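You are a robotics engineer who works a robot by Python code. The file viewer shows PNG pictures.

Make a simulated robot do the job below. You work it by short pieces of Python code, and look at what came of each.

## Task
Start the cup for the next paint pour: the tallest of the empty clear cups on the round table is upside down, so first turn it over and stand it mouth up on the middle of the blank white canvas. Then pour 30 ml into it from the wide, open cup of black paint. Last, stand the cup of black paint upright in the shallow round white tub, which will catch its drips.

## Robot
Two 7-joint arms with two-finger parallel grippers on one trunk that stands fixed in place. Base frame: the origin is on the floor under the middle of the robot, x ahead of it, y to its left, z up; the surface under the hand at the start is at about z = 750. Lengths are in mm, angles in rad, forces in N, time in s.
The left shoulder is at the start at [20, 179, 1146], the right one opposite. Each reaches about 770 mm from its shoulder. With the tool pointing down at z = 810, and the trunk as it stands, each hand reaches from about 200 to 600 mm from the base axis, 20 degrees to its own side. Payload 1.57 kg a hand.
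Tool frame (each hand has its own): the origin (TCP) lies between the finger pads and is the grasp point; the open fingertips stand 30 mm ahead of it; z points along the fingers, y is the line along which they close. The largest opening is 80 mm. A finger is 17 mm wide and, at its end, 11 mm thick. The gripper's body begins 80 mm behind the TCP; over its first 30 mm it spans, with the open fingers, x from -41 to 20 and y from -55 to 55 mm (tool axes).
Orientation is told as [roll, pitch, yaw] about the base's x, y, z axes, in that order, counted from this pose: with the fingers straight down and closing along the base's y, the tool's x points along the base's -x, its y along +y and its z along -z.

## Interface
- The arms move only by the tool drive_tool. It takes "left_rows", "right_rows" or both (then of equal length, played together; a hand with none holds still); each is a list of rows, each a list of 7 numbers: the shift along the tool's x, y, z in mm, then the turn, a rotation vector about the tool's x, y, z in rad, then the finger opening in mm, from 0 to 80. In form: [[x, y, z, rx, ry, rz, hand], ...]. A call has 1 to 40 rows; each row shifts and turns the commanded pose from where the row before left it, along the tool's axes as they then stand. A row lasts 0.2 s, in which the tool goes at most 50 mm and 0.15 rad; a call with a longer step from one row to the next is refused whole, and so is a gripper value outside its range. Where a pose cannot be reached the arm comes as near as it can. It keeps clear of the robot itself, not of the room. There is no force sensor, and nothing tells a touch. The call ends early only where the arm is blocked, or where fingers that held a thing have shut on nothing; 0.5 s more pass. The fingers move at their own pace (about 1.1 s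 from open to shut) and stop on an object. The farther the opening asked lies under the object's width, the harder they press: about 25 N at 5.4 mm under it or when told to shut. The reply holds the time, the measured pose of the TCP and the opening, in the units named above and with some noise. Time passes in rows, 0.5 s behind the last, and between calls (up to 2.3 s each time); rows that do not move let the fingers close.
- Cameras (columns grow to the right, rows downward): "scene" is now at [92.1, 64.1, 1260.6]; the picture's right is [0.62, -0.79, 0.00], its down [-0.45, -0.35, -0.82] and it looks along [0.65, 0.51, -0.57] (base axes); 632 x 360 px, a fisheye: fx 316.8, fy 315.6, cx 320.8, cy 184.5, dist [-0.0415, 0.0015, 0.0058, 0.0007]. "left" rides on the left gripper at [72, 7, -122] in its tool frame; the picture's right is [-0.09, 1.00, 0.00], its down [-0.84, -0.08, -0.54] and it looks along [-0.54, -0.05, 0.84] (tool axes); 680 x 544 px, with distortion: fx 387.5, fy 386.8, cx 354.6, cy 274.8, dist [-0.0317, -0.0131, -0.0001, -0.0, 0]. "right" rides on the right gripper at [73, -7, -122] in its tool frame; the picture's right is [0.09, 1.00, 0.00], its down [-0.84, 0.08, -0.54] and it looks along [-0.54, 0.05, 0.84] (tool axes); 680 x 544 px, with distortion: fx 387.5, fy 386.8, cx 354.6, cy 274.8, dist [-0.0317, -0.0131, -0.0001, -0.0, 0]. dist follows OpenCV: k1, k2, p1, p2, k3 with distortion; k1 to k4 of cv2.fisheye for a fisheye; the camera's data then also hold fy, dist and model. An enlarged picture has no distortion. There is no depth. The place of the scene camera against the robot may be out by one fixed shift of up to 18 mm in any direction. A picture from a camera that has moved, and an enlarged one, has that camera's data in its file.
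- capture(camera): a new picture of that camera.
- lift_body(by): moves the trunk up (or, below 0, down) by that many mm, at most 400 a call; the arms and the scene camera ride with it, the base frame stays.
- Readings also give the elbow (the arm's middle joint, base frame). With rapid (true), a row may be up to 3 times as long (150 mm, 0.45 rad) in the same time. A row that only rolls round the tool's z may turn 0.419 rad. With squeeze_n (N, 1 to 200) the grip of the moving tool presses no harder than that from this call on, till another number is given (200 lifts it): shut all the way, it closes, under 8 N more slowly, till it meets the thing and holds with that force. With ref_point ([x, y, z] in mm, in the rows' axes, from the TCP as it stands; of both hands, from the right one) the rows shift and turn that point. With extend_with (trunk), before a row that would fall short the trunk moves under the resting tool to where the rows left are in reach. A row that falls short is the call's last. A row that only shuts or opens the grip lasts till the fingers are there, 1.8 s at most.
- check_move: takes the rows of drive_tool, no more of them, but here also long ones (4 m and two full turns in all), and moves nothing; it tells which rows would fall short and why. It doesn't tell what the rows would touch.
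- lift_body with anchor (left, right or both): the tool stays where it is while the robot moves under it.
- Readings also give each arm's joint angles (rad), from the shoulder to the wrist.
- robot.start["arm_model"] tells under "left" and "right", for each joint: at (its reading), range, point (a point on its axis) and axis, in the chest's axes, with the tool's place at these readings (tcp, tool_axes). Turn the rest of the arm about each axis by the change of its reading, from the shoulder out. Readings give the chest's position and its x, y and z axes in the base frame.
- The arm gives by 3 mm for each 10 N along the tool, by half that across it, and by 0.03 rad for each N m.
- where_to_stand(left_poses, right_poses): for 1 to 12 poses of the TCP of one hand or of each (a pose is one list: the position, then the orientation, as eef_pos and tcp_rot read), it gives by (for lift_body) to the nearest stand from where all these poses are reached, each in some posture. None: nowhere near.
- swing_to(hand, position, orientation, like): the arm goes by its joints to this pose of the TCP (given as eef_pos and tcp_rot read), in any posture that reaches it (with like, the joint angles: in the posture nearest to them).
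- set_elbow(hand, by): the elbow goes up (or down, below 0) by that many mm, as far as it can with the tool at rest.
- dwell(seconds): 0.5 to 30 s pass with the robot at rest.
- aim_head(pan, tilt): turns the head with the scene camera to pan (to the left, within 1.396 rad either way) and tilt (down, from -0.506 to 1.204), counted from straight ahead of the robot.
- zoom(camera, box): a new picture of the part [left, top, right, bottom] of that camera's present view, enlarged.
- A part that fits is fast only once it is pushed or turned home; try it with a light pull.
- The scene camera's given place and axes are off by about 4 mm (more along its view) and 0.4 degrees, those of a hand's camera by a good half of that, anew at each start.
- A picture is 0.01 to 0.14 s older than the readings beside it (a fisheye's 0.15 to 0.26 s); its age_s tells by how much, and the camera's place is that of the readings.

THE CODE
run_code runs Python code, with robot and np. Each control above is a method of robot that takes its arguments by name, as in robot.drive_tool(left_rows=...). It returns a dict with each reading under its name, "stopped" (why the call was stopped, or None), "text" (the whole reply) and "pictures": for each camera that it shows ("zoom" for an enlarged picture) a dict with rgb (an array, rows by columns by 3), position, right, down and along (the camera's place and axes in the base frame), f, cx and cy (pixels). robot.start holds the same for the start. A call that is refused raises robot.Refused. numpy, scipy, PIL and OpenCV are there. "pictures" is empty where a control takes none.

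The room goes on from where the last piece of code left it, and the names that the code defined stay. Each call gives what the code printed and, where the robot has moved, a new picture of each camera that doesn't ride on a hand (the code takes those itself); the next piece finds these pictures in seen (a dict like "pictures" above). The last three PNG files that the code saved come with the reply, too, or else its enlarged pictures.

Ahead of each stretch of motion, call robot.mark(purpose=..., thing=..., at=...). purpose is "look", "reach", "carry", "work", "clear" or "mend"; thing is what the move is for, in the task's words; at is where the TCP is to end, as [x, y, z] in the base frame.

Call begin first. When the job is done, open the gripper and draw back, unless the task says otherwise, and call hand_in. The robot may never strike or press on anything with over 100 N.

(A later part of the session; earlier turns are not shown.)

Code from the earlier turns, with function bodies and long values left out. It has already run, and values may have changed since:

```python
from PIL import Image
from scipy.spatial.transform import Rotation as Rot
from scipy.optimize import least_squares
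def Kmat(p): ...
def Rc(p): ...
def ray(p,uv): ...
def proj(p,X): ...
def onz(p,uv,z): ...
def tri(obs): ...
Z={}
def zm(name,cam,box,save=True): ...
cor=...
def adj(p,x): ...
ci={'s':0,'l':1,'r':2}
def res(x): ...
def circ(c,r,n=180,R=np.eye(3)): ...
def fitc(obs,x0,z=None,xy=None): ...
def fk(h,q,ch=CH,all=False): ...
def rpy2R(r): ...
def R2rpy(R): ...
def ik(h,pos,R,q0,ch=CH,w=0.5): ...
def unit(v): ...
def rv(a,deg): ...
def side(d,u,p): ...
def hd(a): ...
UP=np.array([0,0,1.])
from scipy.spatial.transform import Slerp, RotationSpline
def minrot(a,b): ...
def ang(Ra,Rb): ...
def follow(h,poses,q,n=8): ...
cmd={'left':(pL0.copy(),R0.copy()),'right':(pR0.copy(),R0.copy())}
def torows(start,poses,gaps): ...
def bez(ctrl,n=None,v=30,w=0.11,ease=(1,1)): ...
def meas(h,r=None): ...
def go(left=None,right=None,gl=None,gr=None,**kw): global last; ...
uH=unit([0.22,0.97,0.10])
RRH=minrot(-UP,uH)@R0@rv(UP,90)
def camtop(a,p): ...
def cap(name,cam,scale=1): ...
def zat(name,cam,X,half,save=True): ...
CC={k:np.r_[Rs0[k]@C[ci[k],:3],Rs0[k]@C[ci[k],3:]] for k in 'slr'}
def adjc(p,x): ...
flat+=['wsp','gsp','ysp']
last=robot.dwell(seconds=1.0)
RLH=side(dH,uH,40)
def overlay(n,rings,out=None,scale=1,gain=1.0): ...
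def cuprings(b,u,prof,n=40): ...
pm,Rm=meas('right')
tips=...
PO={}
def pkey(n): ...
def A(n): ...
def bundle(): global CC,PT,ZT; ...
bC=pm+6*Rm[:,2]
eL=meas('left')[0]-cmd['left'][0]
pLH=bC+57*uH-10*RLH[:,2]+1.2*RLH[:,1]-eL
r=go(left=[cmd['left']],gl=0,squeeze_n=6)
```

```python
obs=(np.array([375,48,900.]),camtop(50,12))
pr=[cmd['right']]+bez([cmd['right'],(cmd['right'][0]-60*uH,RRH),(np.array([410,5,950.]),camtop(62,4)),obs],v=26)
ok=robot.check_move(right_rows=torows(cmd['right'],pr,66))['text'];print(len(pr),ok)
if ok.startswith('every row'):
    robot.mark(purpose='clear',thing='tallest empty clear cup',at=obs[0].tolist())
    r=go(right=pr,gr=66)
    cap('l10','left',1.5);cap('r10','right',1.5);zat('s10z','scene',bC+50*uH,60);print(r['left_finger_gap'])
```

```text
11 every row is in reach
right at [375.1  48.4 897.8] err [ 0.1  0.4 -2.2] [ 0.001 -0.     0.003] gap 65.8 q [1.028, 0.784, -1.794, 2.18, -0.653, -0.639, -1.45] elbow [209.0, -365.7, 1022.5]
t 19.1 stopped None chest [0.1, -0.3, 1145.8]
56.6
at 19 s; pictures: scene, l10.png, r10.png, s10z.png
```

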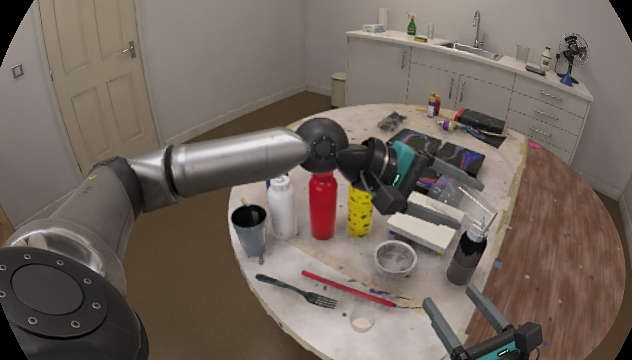

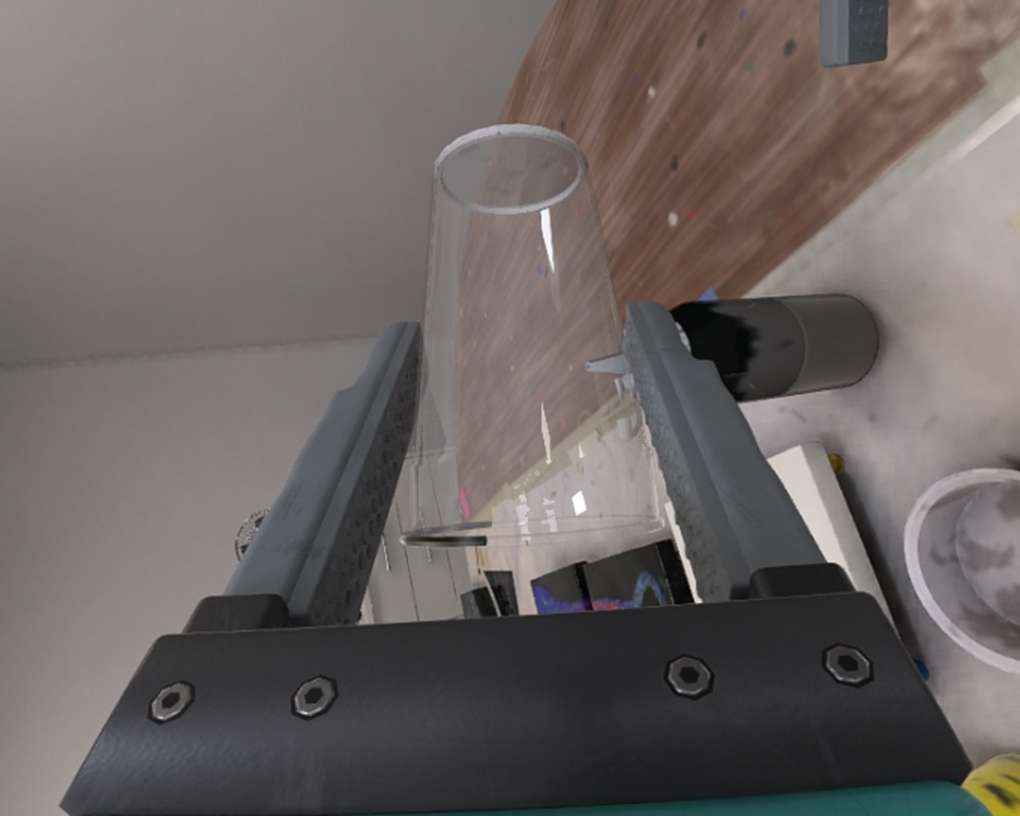

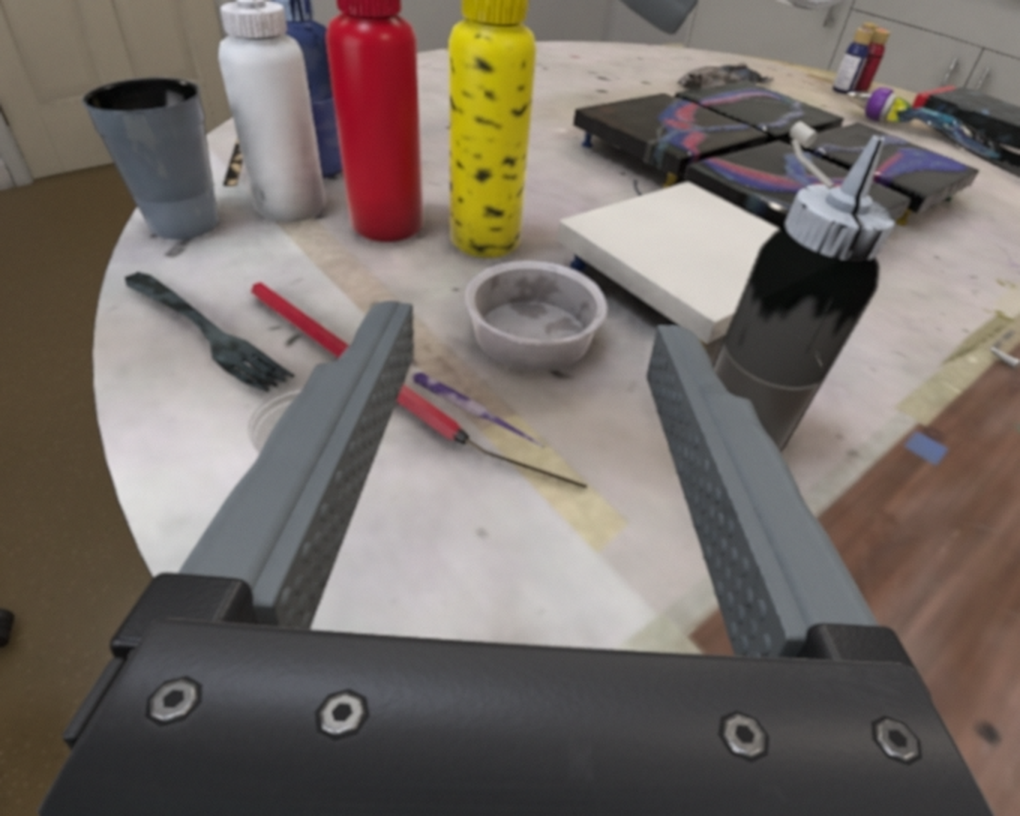

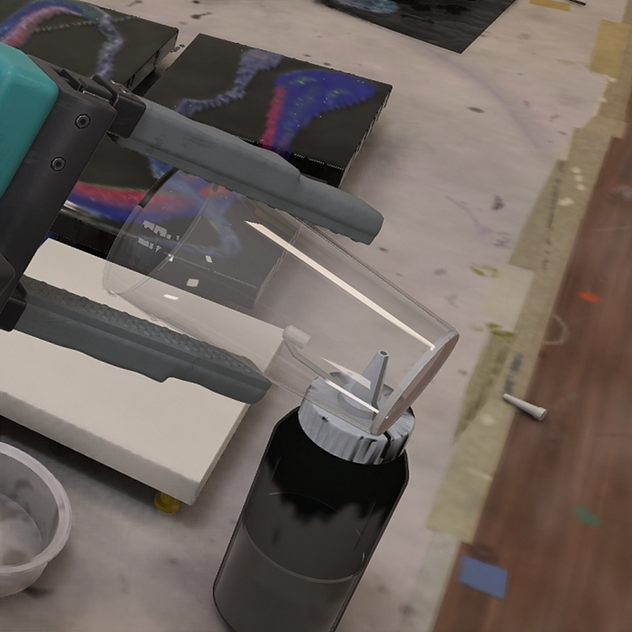

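```python
zat('r10c','right',[620,200,785],110,False);zat('r10b','right',[373,477,803],62,False)
CV=np.array([669,199.5,789.]);RP=side(hd(0),UP,40);pP=CV+57*UP-10*RP[:,2]
pl=bez([cmd['left'],(np.array([540,195,1010.]),Slerp([0,1],Rot.from_matrix([RLH,RP]))(0.55).as_matrix()),(pP+[0,0,115],RP),(pP+[0,0,18],RP)],v=28)
ok=robot.check_move(left_rows=torows(cmd['left'],pl,0))['text'];print(len(pl),ok)
if ok.startswith('every row'):
    robot.mark(purpose='carry',thing='tallest empty clear cup',at=pP.tolist())
    r=go(left=pl)
    cap('l11','left',1.5);zat('r11z','right',CV+[0,0,55],70);zat('l11z','left',CV+[0,0,40],170)
```

```text
19 every row is in reach
left at [661.4 199.9 869. ] err [ 0.1  0.4 -1.4] [-0.003 -0.004 -0.   ] gap 56.6 q [1.129, 0.569, -1.271, 1.143, 0.609, -0.759, 0.831] elbow [258.1, 311.6, 1042.1]
t 23.4 stopped None chest [0.1, -0.3, 1146.1]
at 23 s; pictures: scene, l11.png, r11z.png, l11z.png
```

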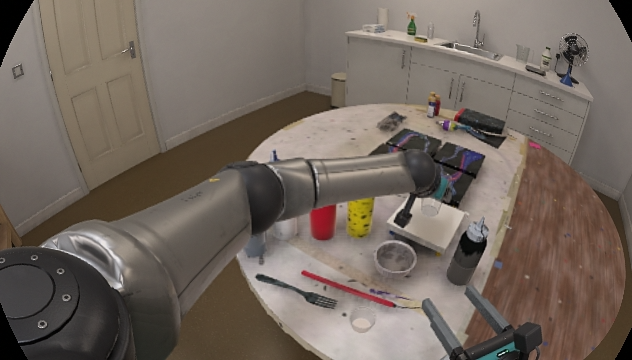

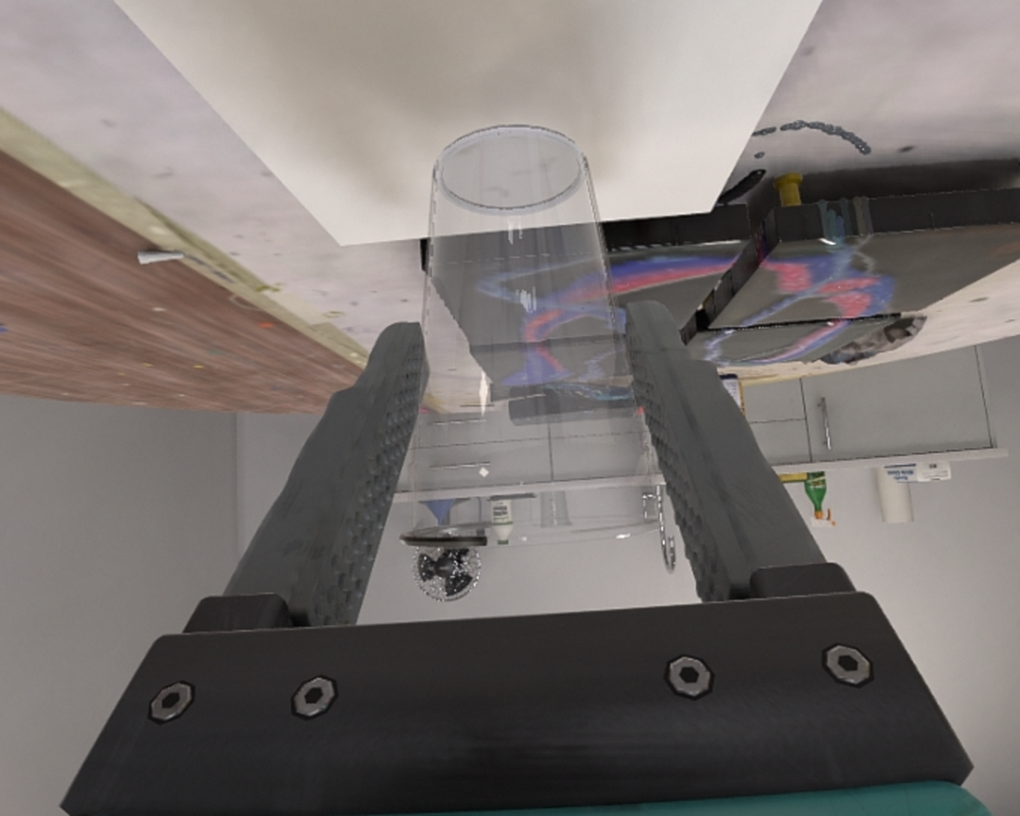

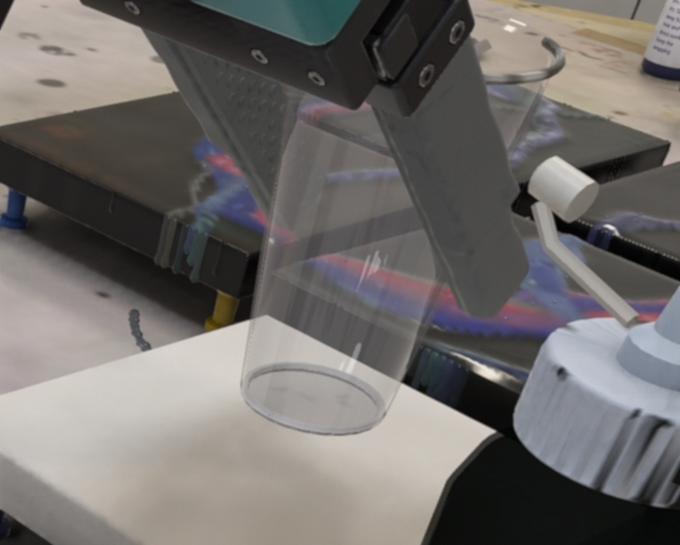

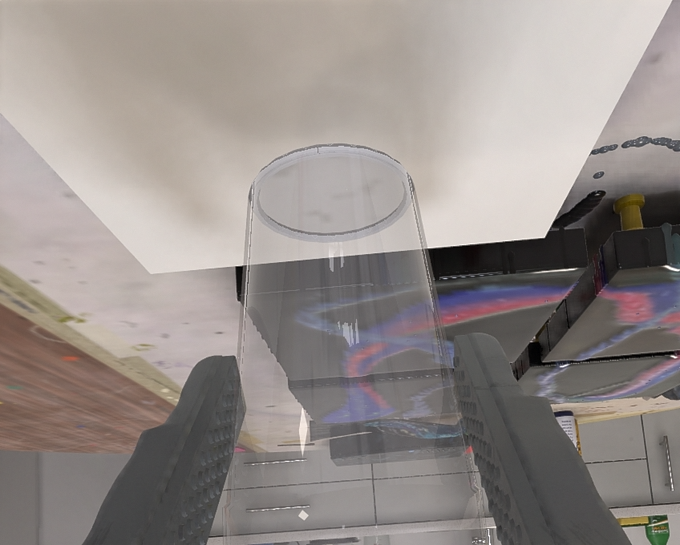

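```python
zat('l11b','left',CV+[0,0,18],65,False);zat('s11b','scene',CV+[0,0,18],30);zat('r11b','right',CV+[0,0,30],45,False)
cor['cfr']+=[('l11z',(151,273.5))];cor['cfl']+=[('l11z',(546,236.5)),('r11z',(267,315))]
cor['cnl']+=[('r10',(560/1.5,220.5/1.5))];cor['cnr']+=[('r10',(713/1.5,322/1.5))];cor['btip']+=[('r10',(877/1.5,137/1.5))];cor['blue']+=[('r10',(926/1.5,447.5/1.5))];cor['sp2']+=[('r10',(482/1.5,533/1.5))];cor['wire']+=[('r10',(586/1.5,485.5/1.5))]
bundle();print({k:PT[k] for k in ('cnl','cnr','cfl','cfr')})
print(fitc([(A('l11z'),[(256,178),(280,155),(320,144),(365,148),(398,163)]),(A('r11z'),[(243,400),(265,420),(300,432),(335,436),(368,430),(384,417)])],[669,200,806,21.5]))
pm,Rm=meas('left');u=Rm@RP.T@UP;b=pm+10*Rm[:,2]-57*u;print(b,u)
overlay('l11',cuprings(b,u,[(0,21.5),(95.5,33.6)]),scale=1.5);overlay('r11z',cuprings(b,u,[(0,21.5),(95.5,33.6)]),scale=1.5)
```

```text
[[-4.53    0.2025 -6.6984 -0.009  -0.0036 -0.0015]
 [ 1.2456 -1.501  -1.0141 -0.0004  0.0009  0.002 ]
 [-1.3832  0.1186  2.4123  0.0004 -0.0044 -0.0032]] 750.856012765175 40.54698105139156 5.362699978126799 0.6196496958007252
{'cnl': array([593.6, 275. , 788. ]), 'cnr': array([593.1, 124. , 788.1]), 'cfl': array([745.2, 274.9, 788.2]), 'cfr': array([744.2, 124.3, 788.4])}
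(array([668.5, 199.8, 807.4,  21. ]), np.float64(0.47))
[669.3356 199.7373 805.6062] [-0.0043  0.0026  1.    ]
at 23 s; pictures: s11b.png, l11_o.png, r11z_o.png
```

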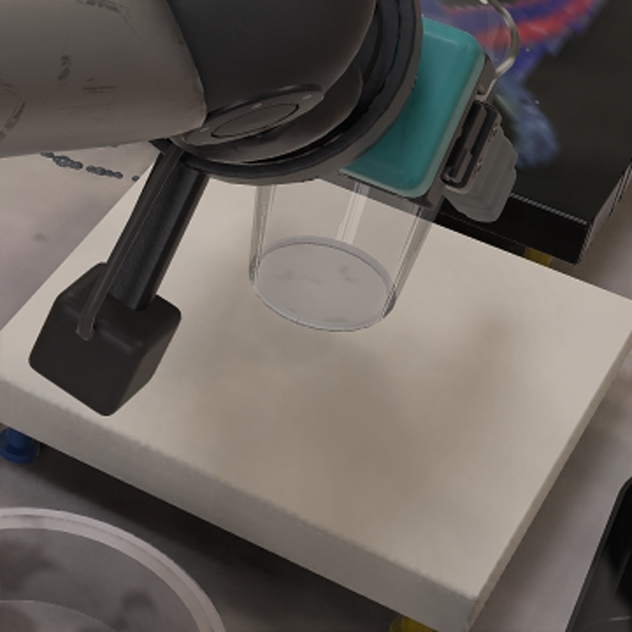

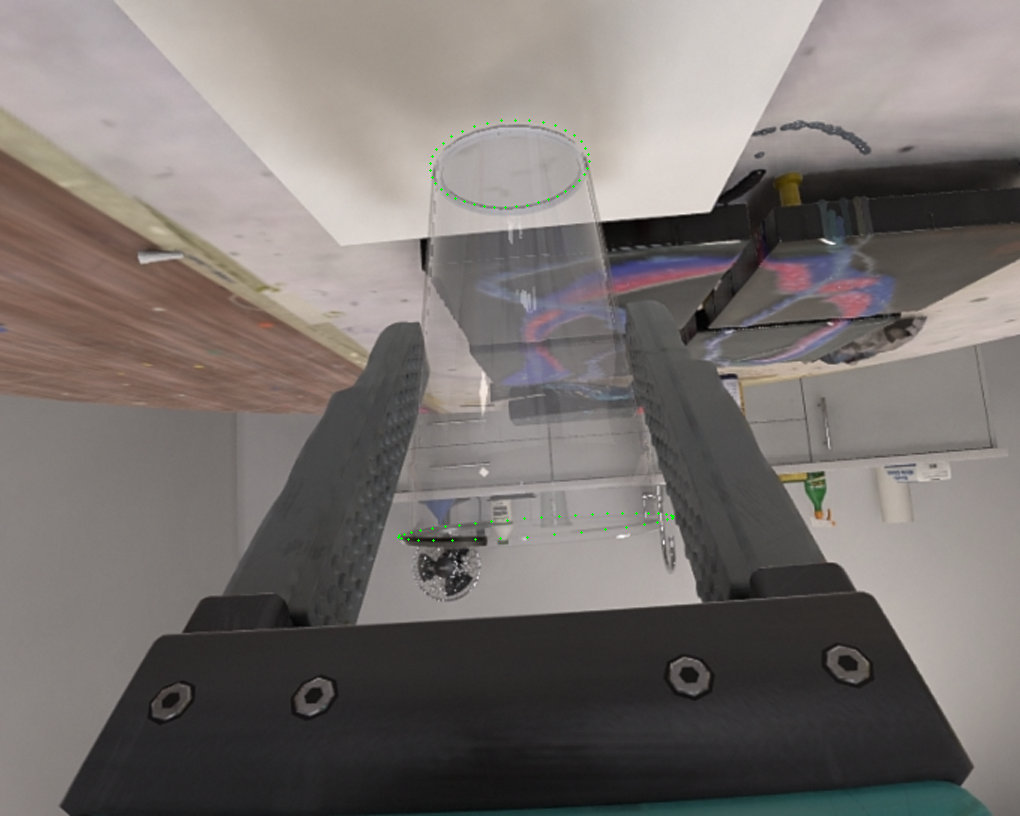

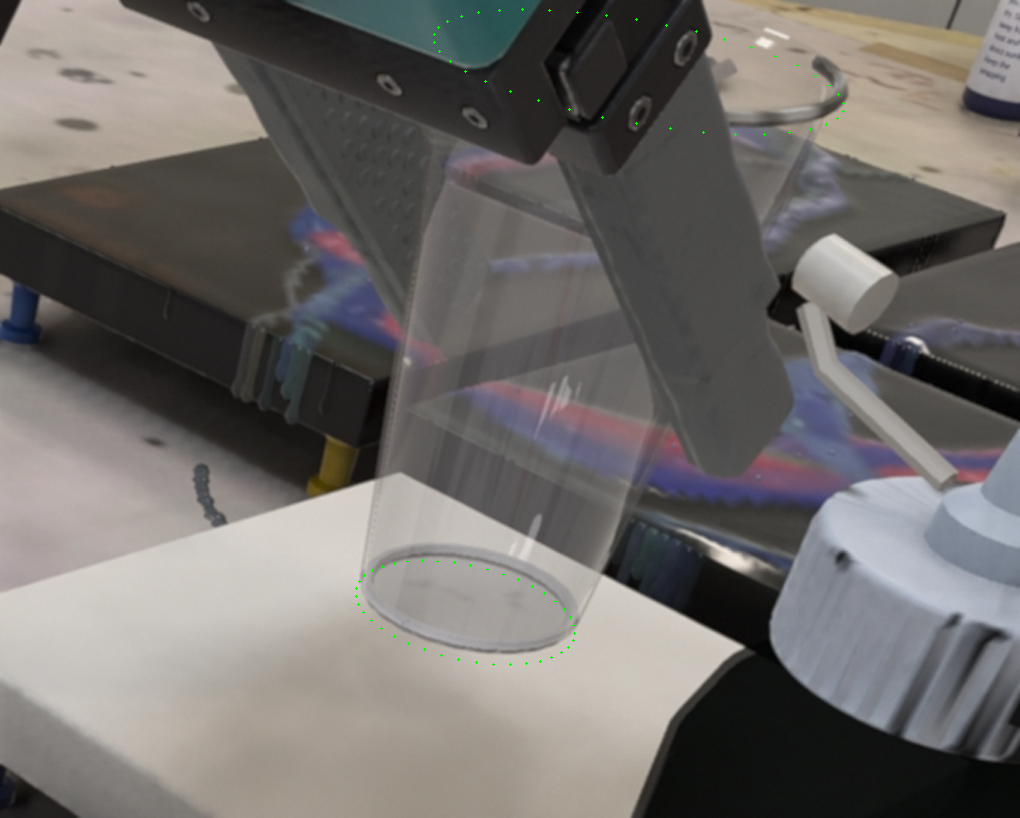

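```python
tgt=(cmd['left'][0]+[0,0,-19.4],RP)
robot.mark(purpose='carry',thing='tallest empty clear cup',at=tgt[0].tolist())
r=go(left=bez([cmd['left'],tgt],n=4,ease=(0.5,1.2)))
zat('l12b','left',CV,65);zat('r12b','right',CV+[0,0,20],45);zat('s12b','scene',CV+[0,0,10],30);
```

```text
left at [663.2 200.5 850.5] err [ 1.9  1.  -0.5] [-0.003 -0.004 -0.   ] gap 56.6 q [1.119, 0.552, -1.309, 1.096, 0.597, -0.705, 0.859] elbow [259.9, 311.0, 1040.4]
t 24.5 stopped None chest [0.1, -0.3, 1146.0]
at 25 s; pictures: scene, l12b.png, r12b.png, s12b.png
```

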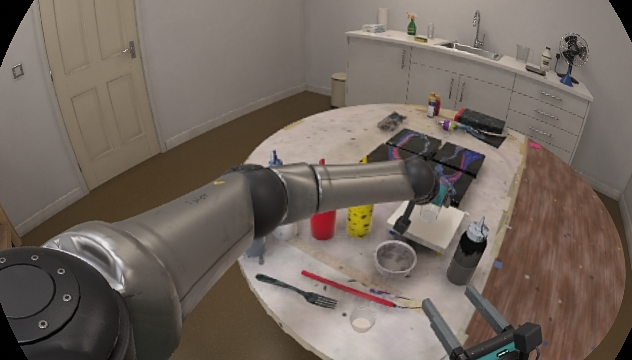

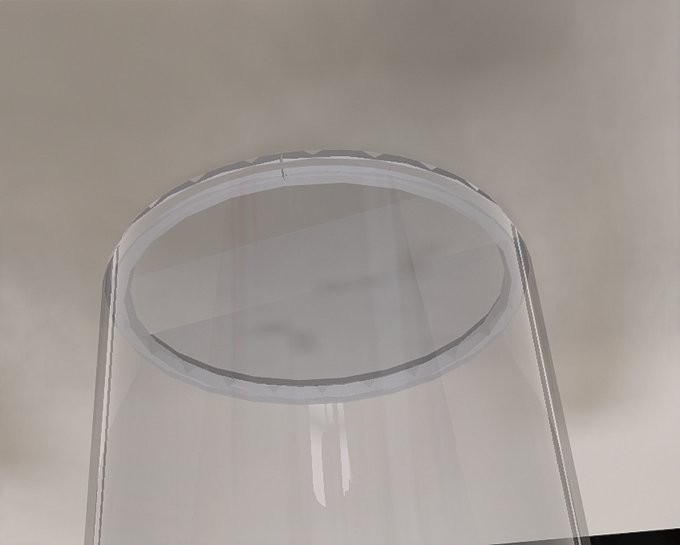

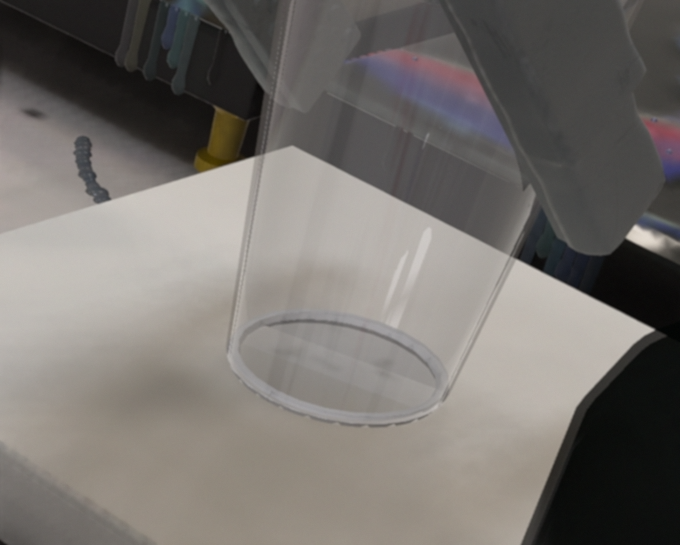

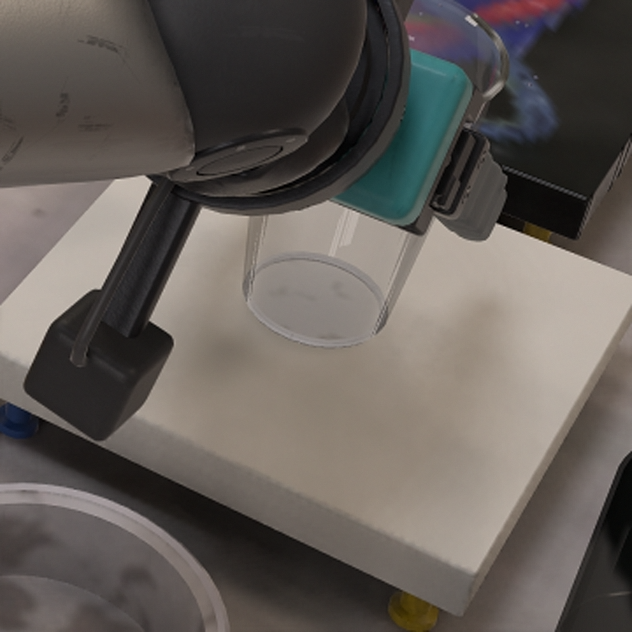

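```python
rim=fitc([(A('s_black'),[(171,228),(270,291),(345,279),(400,243),(417,198),(395,153),(318,131),(240,145),(190,183)]),
 (A('l_black'),[(385,74),(470,105),(520,175),(529,240),(505,340),(440,430),(370,473),(305,484),(220,455),(165,385),(153,320),(175,215),(235,130),(305,88)]),
 (A('r7b'),[(202,72),(225,46),(290,37),(380,45),(470,73),(525,105),(541,132)])],[350,480,870,42]);print('black rim',rim)
xy=rim[0][:2]
print('bottom',fitc([(A('s_black'),[(262,452),(285,474),(325,483),(370,473),(398,451),(409,425)]),(A('r7b'),[(222,455),(250,480),(300,498),(360,504),(410,494),(431,476)])],[372,476,752,25]))
print('level',fitc([(A('l_black2'),[(270,105),(320,117),(365,160),(386,225),(370,295),(325,365),(250,405),(185,398),(145,368)]),(A('r7b'),[(222,350),(260,376),(310,393),(370,401),(425,397),(455,384)]),(A('s_black2'),[(252,428),(285,442),(325,445),(375,433),(420,402)])],[372,476,782,28]))
print('tub',fitc([(A('r_tub'),[(365,230),(420,245),(452,300),(430,360),(370,415),(305,432),(250,415),(224,360),(245,300),(300,252)]),
 (A('s_canvas'),[(37,340),(55,308),(105,293),(160,306),(200,343),(210,375),(190,412),(140,425),(80,405),(47,372)]),
 (A('l7c'),[(393,215),(410,162),(450,129),(500,120),(560,141),(605,190),(619,250),(603,310),(560,343),(510,350)])],[520,210,790,45]))
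print('tub floor',fitc([(A('s_canvas'),[(60,358),(85,340),(115,337),(150,351),(175,378),(183,400)]),(A('r_tub'),[(378,255),(391,295),(375,340),(335,374),(285,386),(250,380)]),(A('l7c'),[(490,148),(463,178),(455,215),(468,265),(500,297),(545,312)])],[520,210,760,35]))
print('white tip',tri([(A('s_bot'),(231,185)),(A('r7'),(393/1.5,235/1.5))]),'blue tip',tri([(A('L'),(583,307)),(A('r7'),(446/1.5,231/1.5))]))
print('black cap',tri([(A('s_canvas'),(423,197)),(A('r11z'),(563,188))]),'yellow cap',tri([(A('s_bot'),(512,189)),(A('l_all'),(299,362))]))
OBS={'white':[(457,463,30,895),(457,463,20,912),(457,463,7,937),(433,488,10,918)],'red':[(509,392,30,905),(509,392,21,925),(509,392,9,951)],'yellow':[(564,330,29,910),(564,330,21,928),(564,330,7,955),(535,320,10,945)],'blue':[(510,540,30,890),(510,540,20,925)],'blackb':[(568,71,29,880),(568,71,21,898),(568,71,7,925),(565,108,10,925)],'small':[(352,183,25,786)],'tub':[(518,209,46,783)],'recv':[(670,200,34,885)]}
def box(x,y,z,n=(3,5,3)): return np.array([[a,b,c] for a in np.linspace(*x,n[0]) for b in np.linspace(*y,n[1]) for c in np.linspace(*z,n[2])])
def handpts(g=80):
    P_=[box((-8.5,8.5),(s*g/2,s*(g/2+15)),(-80,30),(2,2,10)) for s in(1,-1)]+[box((-41,20),(-58,58),(-125,-78),(4,9,4)),box((45,95),(-15,30),(-160,-110),(4,4,4))]
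    P_+=[circ([0,0,z],46,14) for z in (-135,-160,-185,-210,-235)]
    return np.vstack(P_)
def clear(poses,extra=None,obs=None,g=80):
    H=handpts(g)
    if extra is not None: H=np.vstack([H,extra])
    out={}
    for i,(p,R) in enumerate(poses):
        X=p+H@R.T
        for k,cs in (obs or OBS).items():
            d=min(np.hypot(np.maximum(np.hypot(X[:,0]-c[0],X[:,1]-c[1])-c[2],0),np.maximum(X[:,2]-c[3],0)).min() for c in cs)
            if d<out.get(k,(1e9,))[0]: out[k]=(round(d),i)
        XR=cmd['right'][0]+handpts(66)@cmd['right'][1].T
        d=np.linalg.norm(X[:,None]-XR[None],axis=2).min()
        if d<out.get('Rhand',(1e9,))[0]: out['Rhand']=(round(d),i)
    return out
overlay('r7b',cuprings([*xy,ZT],UP,[(0,25),(30,28.7),(80,35),(rim[0][2]-ZT,38.3)]),scale=1.5)
```

```text
black rim (array([371.2, 476.1, 850.6,  38. ]), np.float64(0.61))
bottom (array([371.3, 475.8, 752.7,  25.7]), np.float64(0.33))
level (array([371.3, 476.1, 783.3,  28.5]), np.float64(0.58))
tub (array([518.5, 208.9, 781.3,  45.9]), np.float64(0.61))
tub floor (array([518.4, 209. , 755.5,  35.8]), np.float64(0.76))
white tip (array([452.2, 459.9, 926.8]), [0.1, 0.1]) blue tip (array([506.3, 527.9, 927.5]), [1.0, 1.0])
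black cap (array([571.9, 104.2, 912.4]), [0.1, 0.1]) yellow cap (array([533.1, 323.8, 937.4]), [0.2, 0.2])
at 25 s; pictures: r7b_o.png
```

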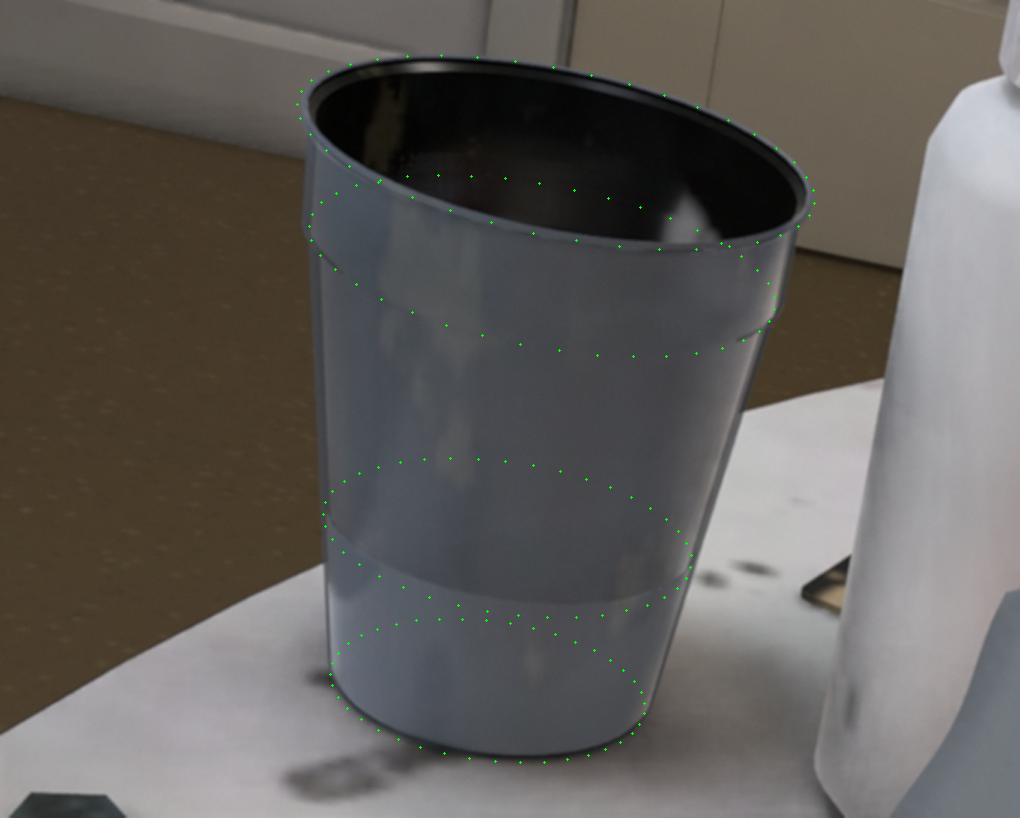

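```python
OBS['white']=[(454,461,30,885),(454,461,20,905),(453,460,7,928),(433,488,10,918)];OBS['blue']=[(507,528,30,885),(507,528,20,928)];OBS['yellow'][3]=(533,324,10,945);OBS['blackb'][3]=(572,104,10,920)
BK=np.array([371.3,476,751.5]);RB=side(hd(20),UP,40);pB=BK+56*UP-10*RB[:,2]
p0=cmd['left'][0]
pl=bez([cmd['left'],(p0-125*RP[:,2],RP),(np.array([425,320,965.]),side(hd(8),UP,40)),(np.array([330,440,925.]),RB),(pB-80*RB[:,2],RB)],v=34)
print(len(pl),clear(pl,obs={**OBS,'black':[(371,476,38,851)]}));print(clear(pl[3:])['recv'])
ok=robot.check_move(left_rows=torows(cmd['left'],pl+[(pB,RB)],80))['text'];print(ok)
o=follow('left',[cmd['left']]+pl+[(pB,RB)],np.array(last['left_joint angles']),n=1);print(np.array(o[0]),o[1:])
```

```text
18 {'white': (52, 11), 'red': (34, 8), 'yellow': (8, 6), 'blue': (124, 12), 'blackb': (28, 0), 'small': (135, 3), 'tub': (70, 0), 'recv': (6, 1), 'black': (18, 16), 'Rhand': (106, 3)}
(28, 0)
every row is in reach
[[ 1.11  0.58 -1.3   1.15  0.58 -0.74  0.87]
 [ 1.1   0.64 -1.28  1.29  0.56 -0.81  0.91]
 [ 1.1   0.74 -1.27  1.48  0.55 -0.9   0.97]
 [ 1.09  0.83 -1.25  1.65  0.54 -0.98  1.01]
 [ 1.08  0.92 -1.23  1.8   0.55 -1.05  1.05]
 [ 1.07  1.02 -1.21  1.93  0.56 -1.09  1.09]
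 [ 1.06  1.12 -1.2   2.05  0.58 -1.11  1.12]
 [ 1.04  1.23 -1.19  2.14  0.59 -1.11  1.15]
 [ 1.02  1.35 -1.19  2.22  0.6  -1.08  1.19]
 [ 1.    1.47 -1.19  2.28  0.59 -1.03  1.23]
 [ 0.97  1.59 -1.21  2.33  0.57 -0.97  1.28]
 [ 0.95  1.69 -1.25  2.35  0.53 -0.9   1.33]
 [ 0.93  1.79 -1.31  2.36  0.47 -0.82  1.4 ]
 [ 0.92  1.86 -1.39  2.35  0.37 -0.75  1.48]
 [ 0.92  1.9  -1.49  2.32  0.24 -0.69  1.59]
 [ 0.93  1.91 -1.62  2.28  0.07 -0.64  1.72]
 [ 0.93  1.9  -1.69  2.25 -0.05 -0.62  1.81]
 [ 0.92  1.89 -1.7   2.24 -0.1  -0.62  1.85]
 [ 0.88  1.63 -1.67  1.93 -0.11 -0.57  1.91]] (np.float64(0.0), np.float64(0.15), np.float64(7.1))
at 25 s; pictures: scene
```

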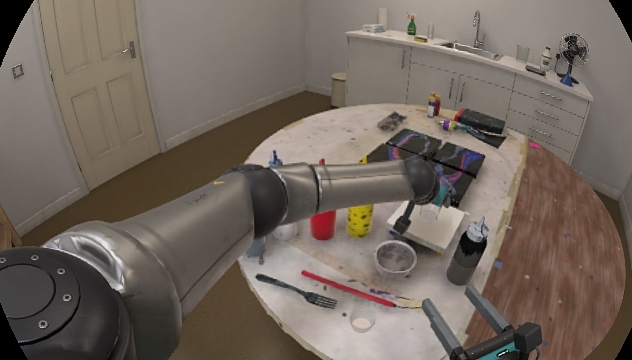

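```python
pl=bez([cmd['left'],(p0-200*RP[:,2],RP),(np.array([410,335,985.]),side(hd(8),UP,40)),(np.array([325,445,930.]),RB),(pB-80*RB[:,2],RB)],v=34)
c=clear(pl,obs={**OBS,'black':[(371,476,38,851)]});print(len(pl),c)
ok=robot.check_move(left_rows=torows(cmd['left'],pl+[(pB,RB)],80))['text'];print(ok)
if ok.startswith('every row') and c['yellow'][0]>30:
    robot.mark(purpose='clear',thing='tallest empty clear cup',at=p0.tolist())
    r=go(left=[cmd['left']],gl=80)
    if r['left_finger_gap']>77:
        robot.mark(purpose='reach',thing='cup of black paint',at=pB.tolist())
        r=go(left=pl,gl=80)
    cap('l13','left',1.5);zat('r13z','right',CV+[0,0,48],60);zat('s13z','scene',CV+[0,0,45],32)
```

```text
19 {'white': (60, 13), 'red': (56, 9), 'yellow': (31, 7), 'blue': (128, 12), 'blackb': (28, 1), 'small': (137, 2), 'tub': (70, 0), 'recv': (6, 1), 'black': (18, 17), 'Rhand': (105, 3)}
every row is in reach
left at [663.2 200.4 850.4] err [ 1.9  0.9 -0.6] [-0.003 -0.004 -0.   ] gap 80.2 q [1.119, 0.552, -1.309, 1.096, 0.597, -0.705, 0.859] elbow [259.9, 311.0, 1040.4]
t 25.3 stopped None chest [0.1, -0.3, 1146.0]
left at [308.  452.9 866.1] err [1.5 0.5 0.7] [-0.002 -0.005  0.   ] gap 80.2 q [1.073, 1.897, -1.826, 2.241, -0.058, -0.616, 1.775] elbow [-42.3, 463.9, 1170.3]
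t 29.4 stopped None chest [0.2, -0.2, 1146.2]
at 29 s; pictures: scene, l13.png, r13z.png, s13z.png
```

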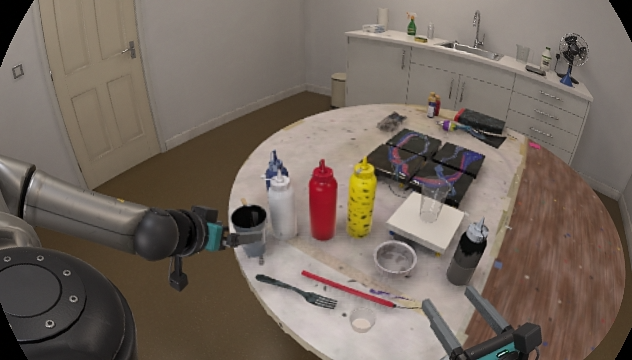

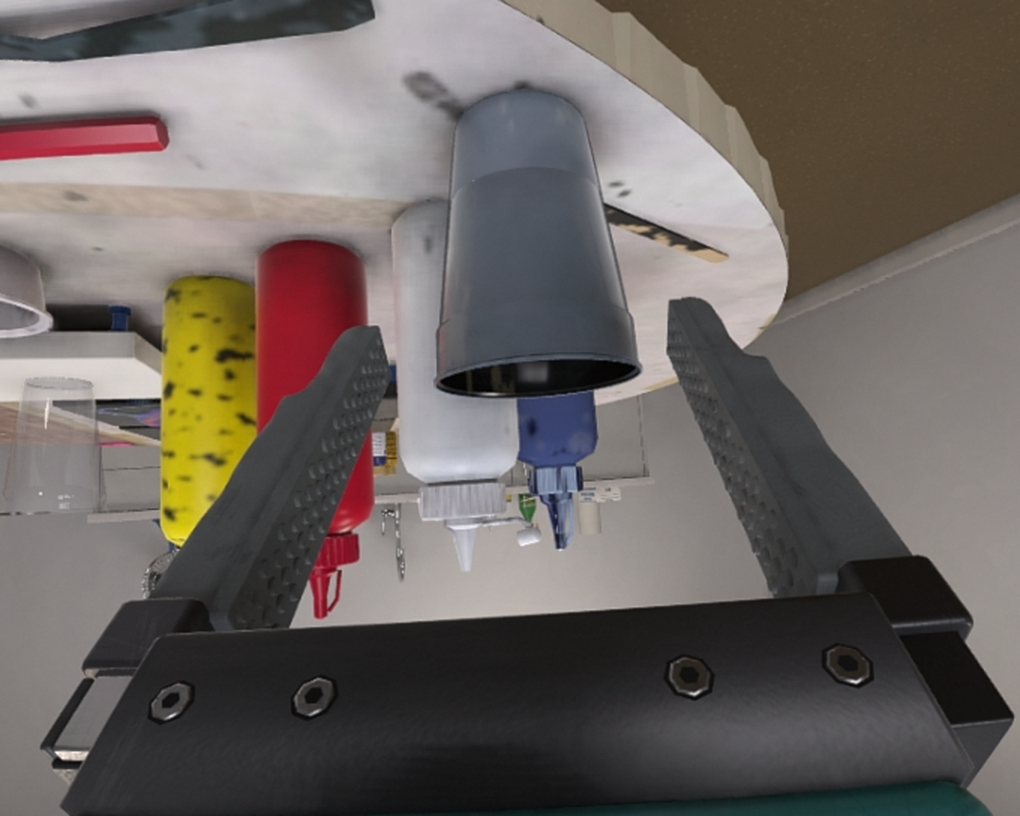

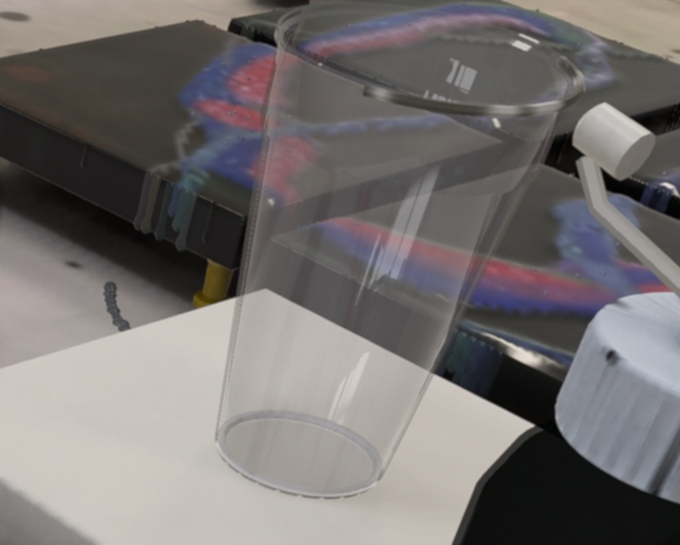

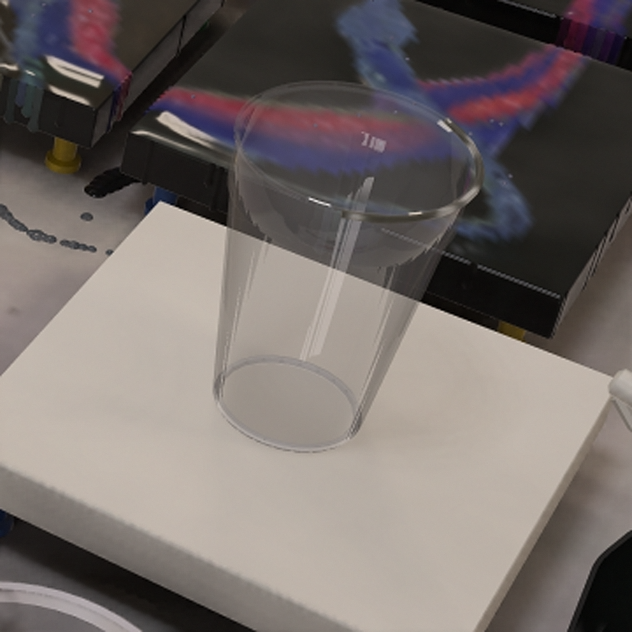

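```python
zat('l13z','left',BK+[0,0,50],112,False)
Image.fromarray(Z['l13z']['rgb']).resize((1360,1090),Image.LANCZOS).save('l13z.png')
overlay('l13z',cuprings(BK,UP,[(0,25.3),(32,28.7),(99,38)]),scale=2)
zat('r13b','right',CV+[0,0,15],45,False);
print(fitc([(A('r13z'),[(218,448),(245,478),(285,494),(325,499),(360,493),(378,482)]),(A('s13z'),[(216,415),(240,438),(275,450),(305,452),(335,447),(352,436)])],[669,200,788,21]))
print(fitc([(A('r13z'),[(274,35),(300,68),(365,98),(430,111),(500,115),(560,108),(585,85),(565,55),(300,6)]),(A('s13z'),[(233,135),(255,97),(320,80),(400,93),(445,116),(484,165),(470,200),(420,218),(345,216)])],[669,200,884,33]))
```

```text
(array([669.4, 200.4, 789. ,  21.8]), np.float64(0.69))
(array([670. , 199.8, 884.3,  35. ]), np.float64(1.35))
at 29 s; pictures: l13z.png, l13z_o.png
```

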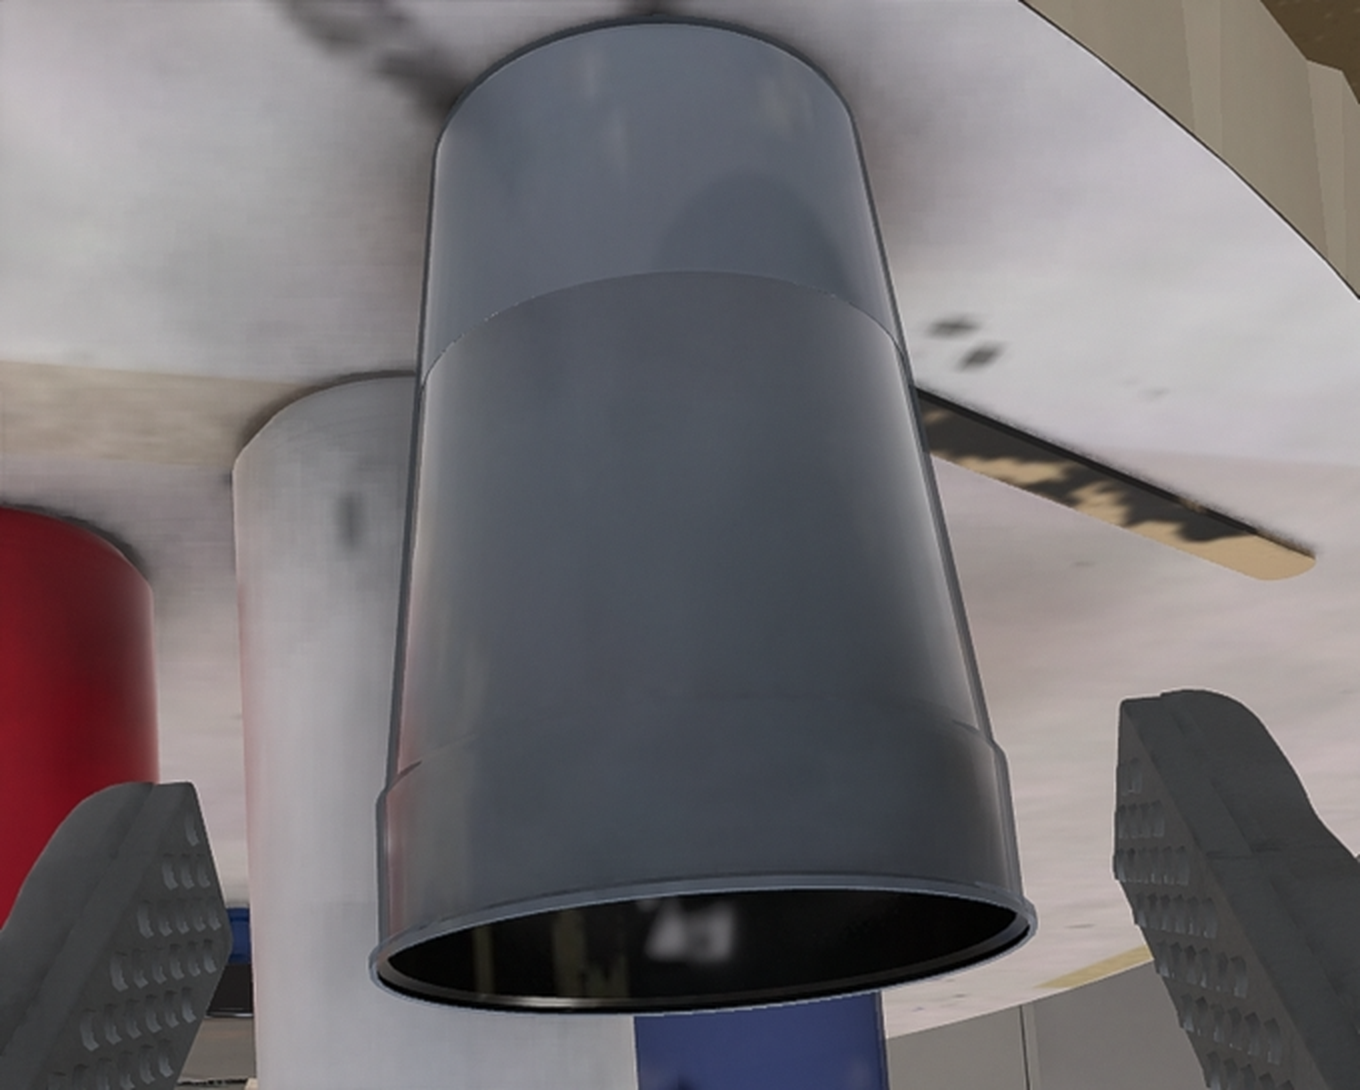

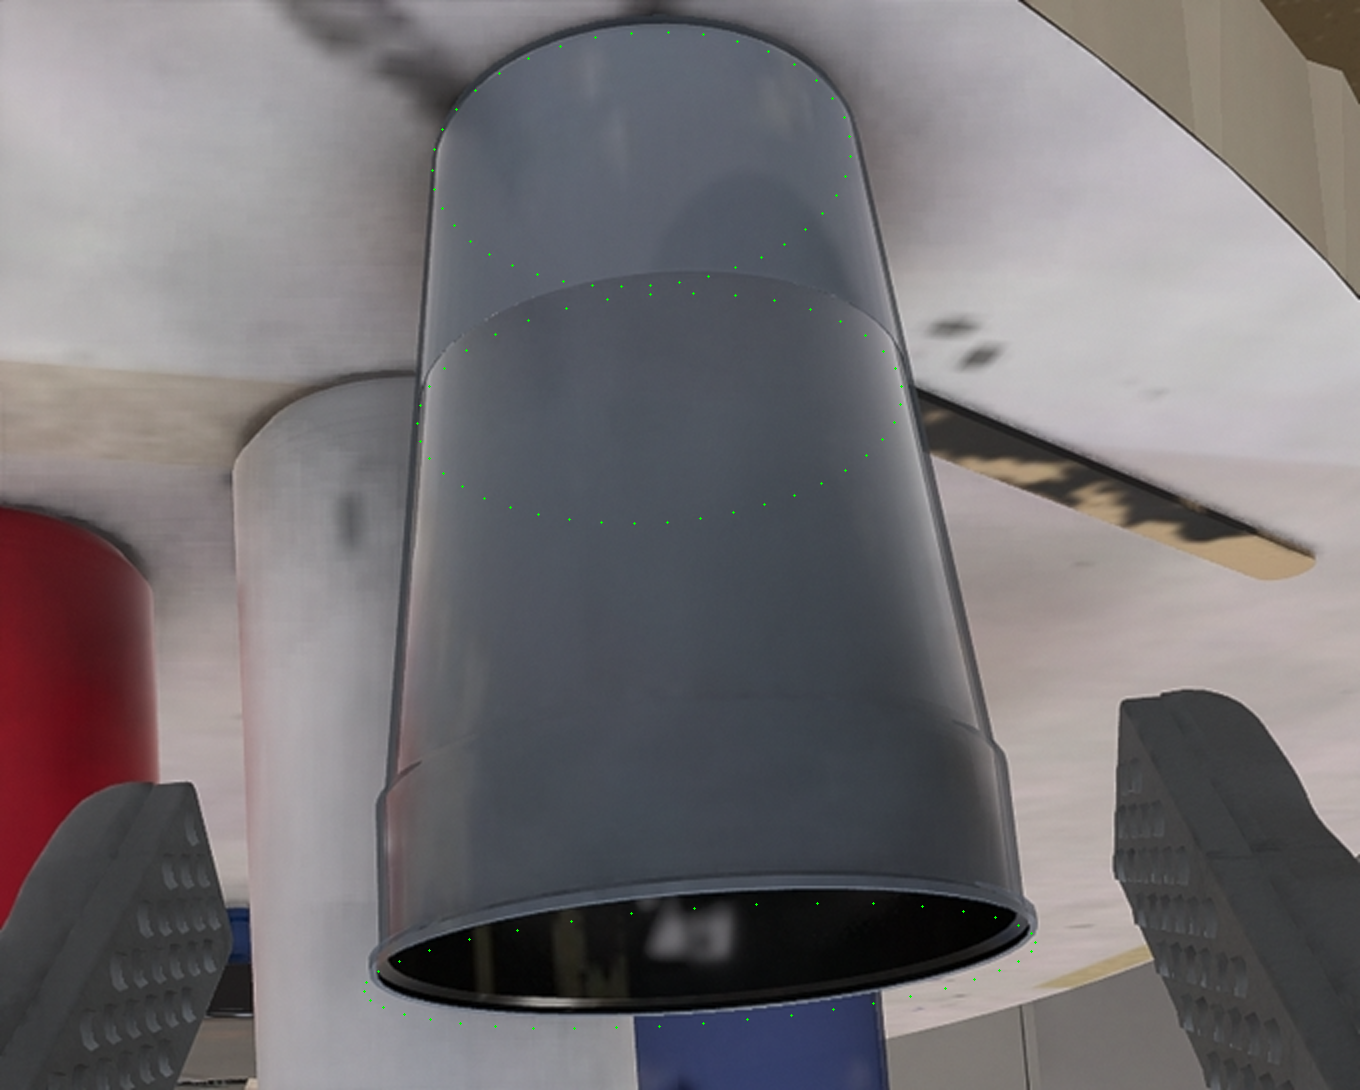

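```python
p=A('l13z');h2=lambda L:(np.array(L,float)+.5)/2-.5
def sil(p,uv,xy):
    d=ray(p,uv);o=p['position'];t=((np.array(xy)-o[:2])@d[:,:2].T)/(d[:,:2]**2).sum(1);X=o+d*t[:,None]
    return np.c_[X[:,2],np.linalg.norm(X[:,:2]-xy,axis=1)]
xy=BK[:2]
print('rim',fitc([(p,h2([(368,968),(420,1004),(560,1017),(700,1014),(850,997),(980,963),(1038,918),(1000,893),(850,880),(700,888),(520,912),(420,937)]))],[371,476,850,38],xy=xy))
print('rim in',fitc([(p,h2([(379,968),(430,1000),(560,1012),(700,1009),(850,992),(980,956),(1030,922)]))],[371,476,850,38],xy=xy))
print('bottom',fitc([(p,h2([(441,128),(480,72),(560,28),(660,15),(760,33),(820,68),(850,105)]))],[371,476,751,25],xy=xy))
print('liq bottom',fitc([(p,h2([(446,133),(484,78),(562,36),(660,24),(758,42),(816,76),(846,112)]))],[371,476,751,25],xy=xy))
print('level',fitc([(p,h2([(428,375),(470,331),(530,299),(600,279),(700,271),(790,283),(850,305),(895,345)]))],[371,476,783,28],xy=xy))
print(sil(p,h2([(431,190),(417,400),(400,620),(386,780),(377,805),(378,930),(866,150),(912,370),(963,600),(994,735),(1006,762),(1024,885)]),xy))
def vol_tilt(th,prof,H):
    h=np.linspace(0,H,800);r=np.interp(h,*zip(*prof));t=np.radians(th)
    zl=(h*np.cos(t)-r*np.sin(t)).max()
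    x=np.clip((h*np.cos(t)-zl)/np.sin(t)/r,-1,1)
    return np.trapezoid(r*r*(np.arccos(x)-x*np.sqrt(1-x*x)),h)/1000
def vol_up(l,prof):
    h=np.linspace(0,l,300);return np.trapezoid(np.pi*np.interp(h,*zip(*prof))**2,h)/1000
p=A('l12b');print('clear',sil(p,[(104,280),(95,400),(85,540),(528,250),(557,400),(588,535)],np.array([669.7,200.6])),sil(p,[(108,400),(101,540),(547,400),(575,535)],np.array([669.7,200.6])))
```

```text
rim (array([371.3, 476. , 848.9,  38.9]), np.float64(0.96))
rim in (array([371.3, 476. , 848.7,  36.6]), np.float64(0.56))
bottom (array([371.3, 476. , 749.6,  25.4]), np.float64(0.31))
liq bottom (array([371.3, 476. , 750.3,  24.8]), np.float64(0.3))
level (array([371.3, 476. , 781.1,  28.6]), np.float64(0.27))
[[753.5809  25.4855]
 [780.3293  28.5135]
 [807.3658  31.8398]
 [826.3948  34.3657]
 [829.3324  35.5152]
 [843.7482  36.1053]
 [753.0588  27.0999]
 [781.5344  30.1629]
 [810.2143  33.5691]
 [826.5197  35.6225]
 [829.843   36.6659]
 [844.0895  37.363 ]]
clear [[787.051   22.8215]
 [799.5033  24.2567]
 [813.6469  25.8413]
 [786.4811  19.1528]
 [802.305   20.6931]
 [816.24    22.5009]] [[799.401   23.0205]
 [813.5554  24.344 ]
 [802.1094  19.7394]
 [816.0117  21.2809]]
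at 29 s; pictures: none, as the robot has not moved
```

```python
profB=[(0,25.05),(76.2,34.2),(79.2,35.3),(98.4,36.3)];profC=[(0,20.6),(80,29.7),(95,32.3)]
print(vol_up(30.7,profB),[(t,round(vol_tilt(t,profB,98.4),1)) for t in range(58,86,2)]);print([(l,round(vol_up(l,profC),1)) for l in (5,10,15,18,19,20,21,22)])
eL=meas('left')[0]-cmd['left'][0]
BK2=BK+0.7*RB[:,1];BK2[2]=750.3
pB=BK2+56*UP-10*RB[:,2]-0.5*eL
robot.mark(purpose='reach',thing='cup of black paint',at=pB.tolist())
r=go(left=bez([cmd['left'],(pB-45*RB[:,2]-[0,0,6],RB),(pB,RB)],v=18))
cap('l14','left',1.5);zat('r14z','right',BK+[0,0,55],62);
```

```text
69.8639284838493 [(58, np.float64(109.5)), (60, np.float64(98.1)), (62, np.float64(86.7)), (64, np.float64(75.5)), (66, np.float64(64.7)), (68, np.float64(54.3)), (70, np.float64(44.5)), (72, np.float64(35.3)), (74, np.float64(26.8)), (76, np.float64(19.1)), (78, np.float64(12.3)), (80, np.float64(6.5)), (82, np.float64(2.1)), (84, np.float64(0.8))]
[(5, np.float64(6.9)), (10, np.float64(14.1)), (15, np.float64(21.7)), (18, np.float64(26.5)), (19, np.float64(28.1)), (20, np.float64(29.7)), (21, np.float64(31.4)), (22, np.float64(33.0))]
left at [363.9 472.3 810.8] err [ 0.8 -1.5 -1.6] [-0.003 -0.002  0.   ] gap 80.2 q [1.089, 1.627, -1.88, 1.929, -0.12, -0.572, 1.904] elbow [24.1, 472.2, 1133.7]
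t 31.1 stopped None chest [0.2, -0.3, 1146.2]
at 31 s; pictures: scene, l14.png, r14z.png
```

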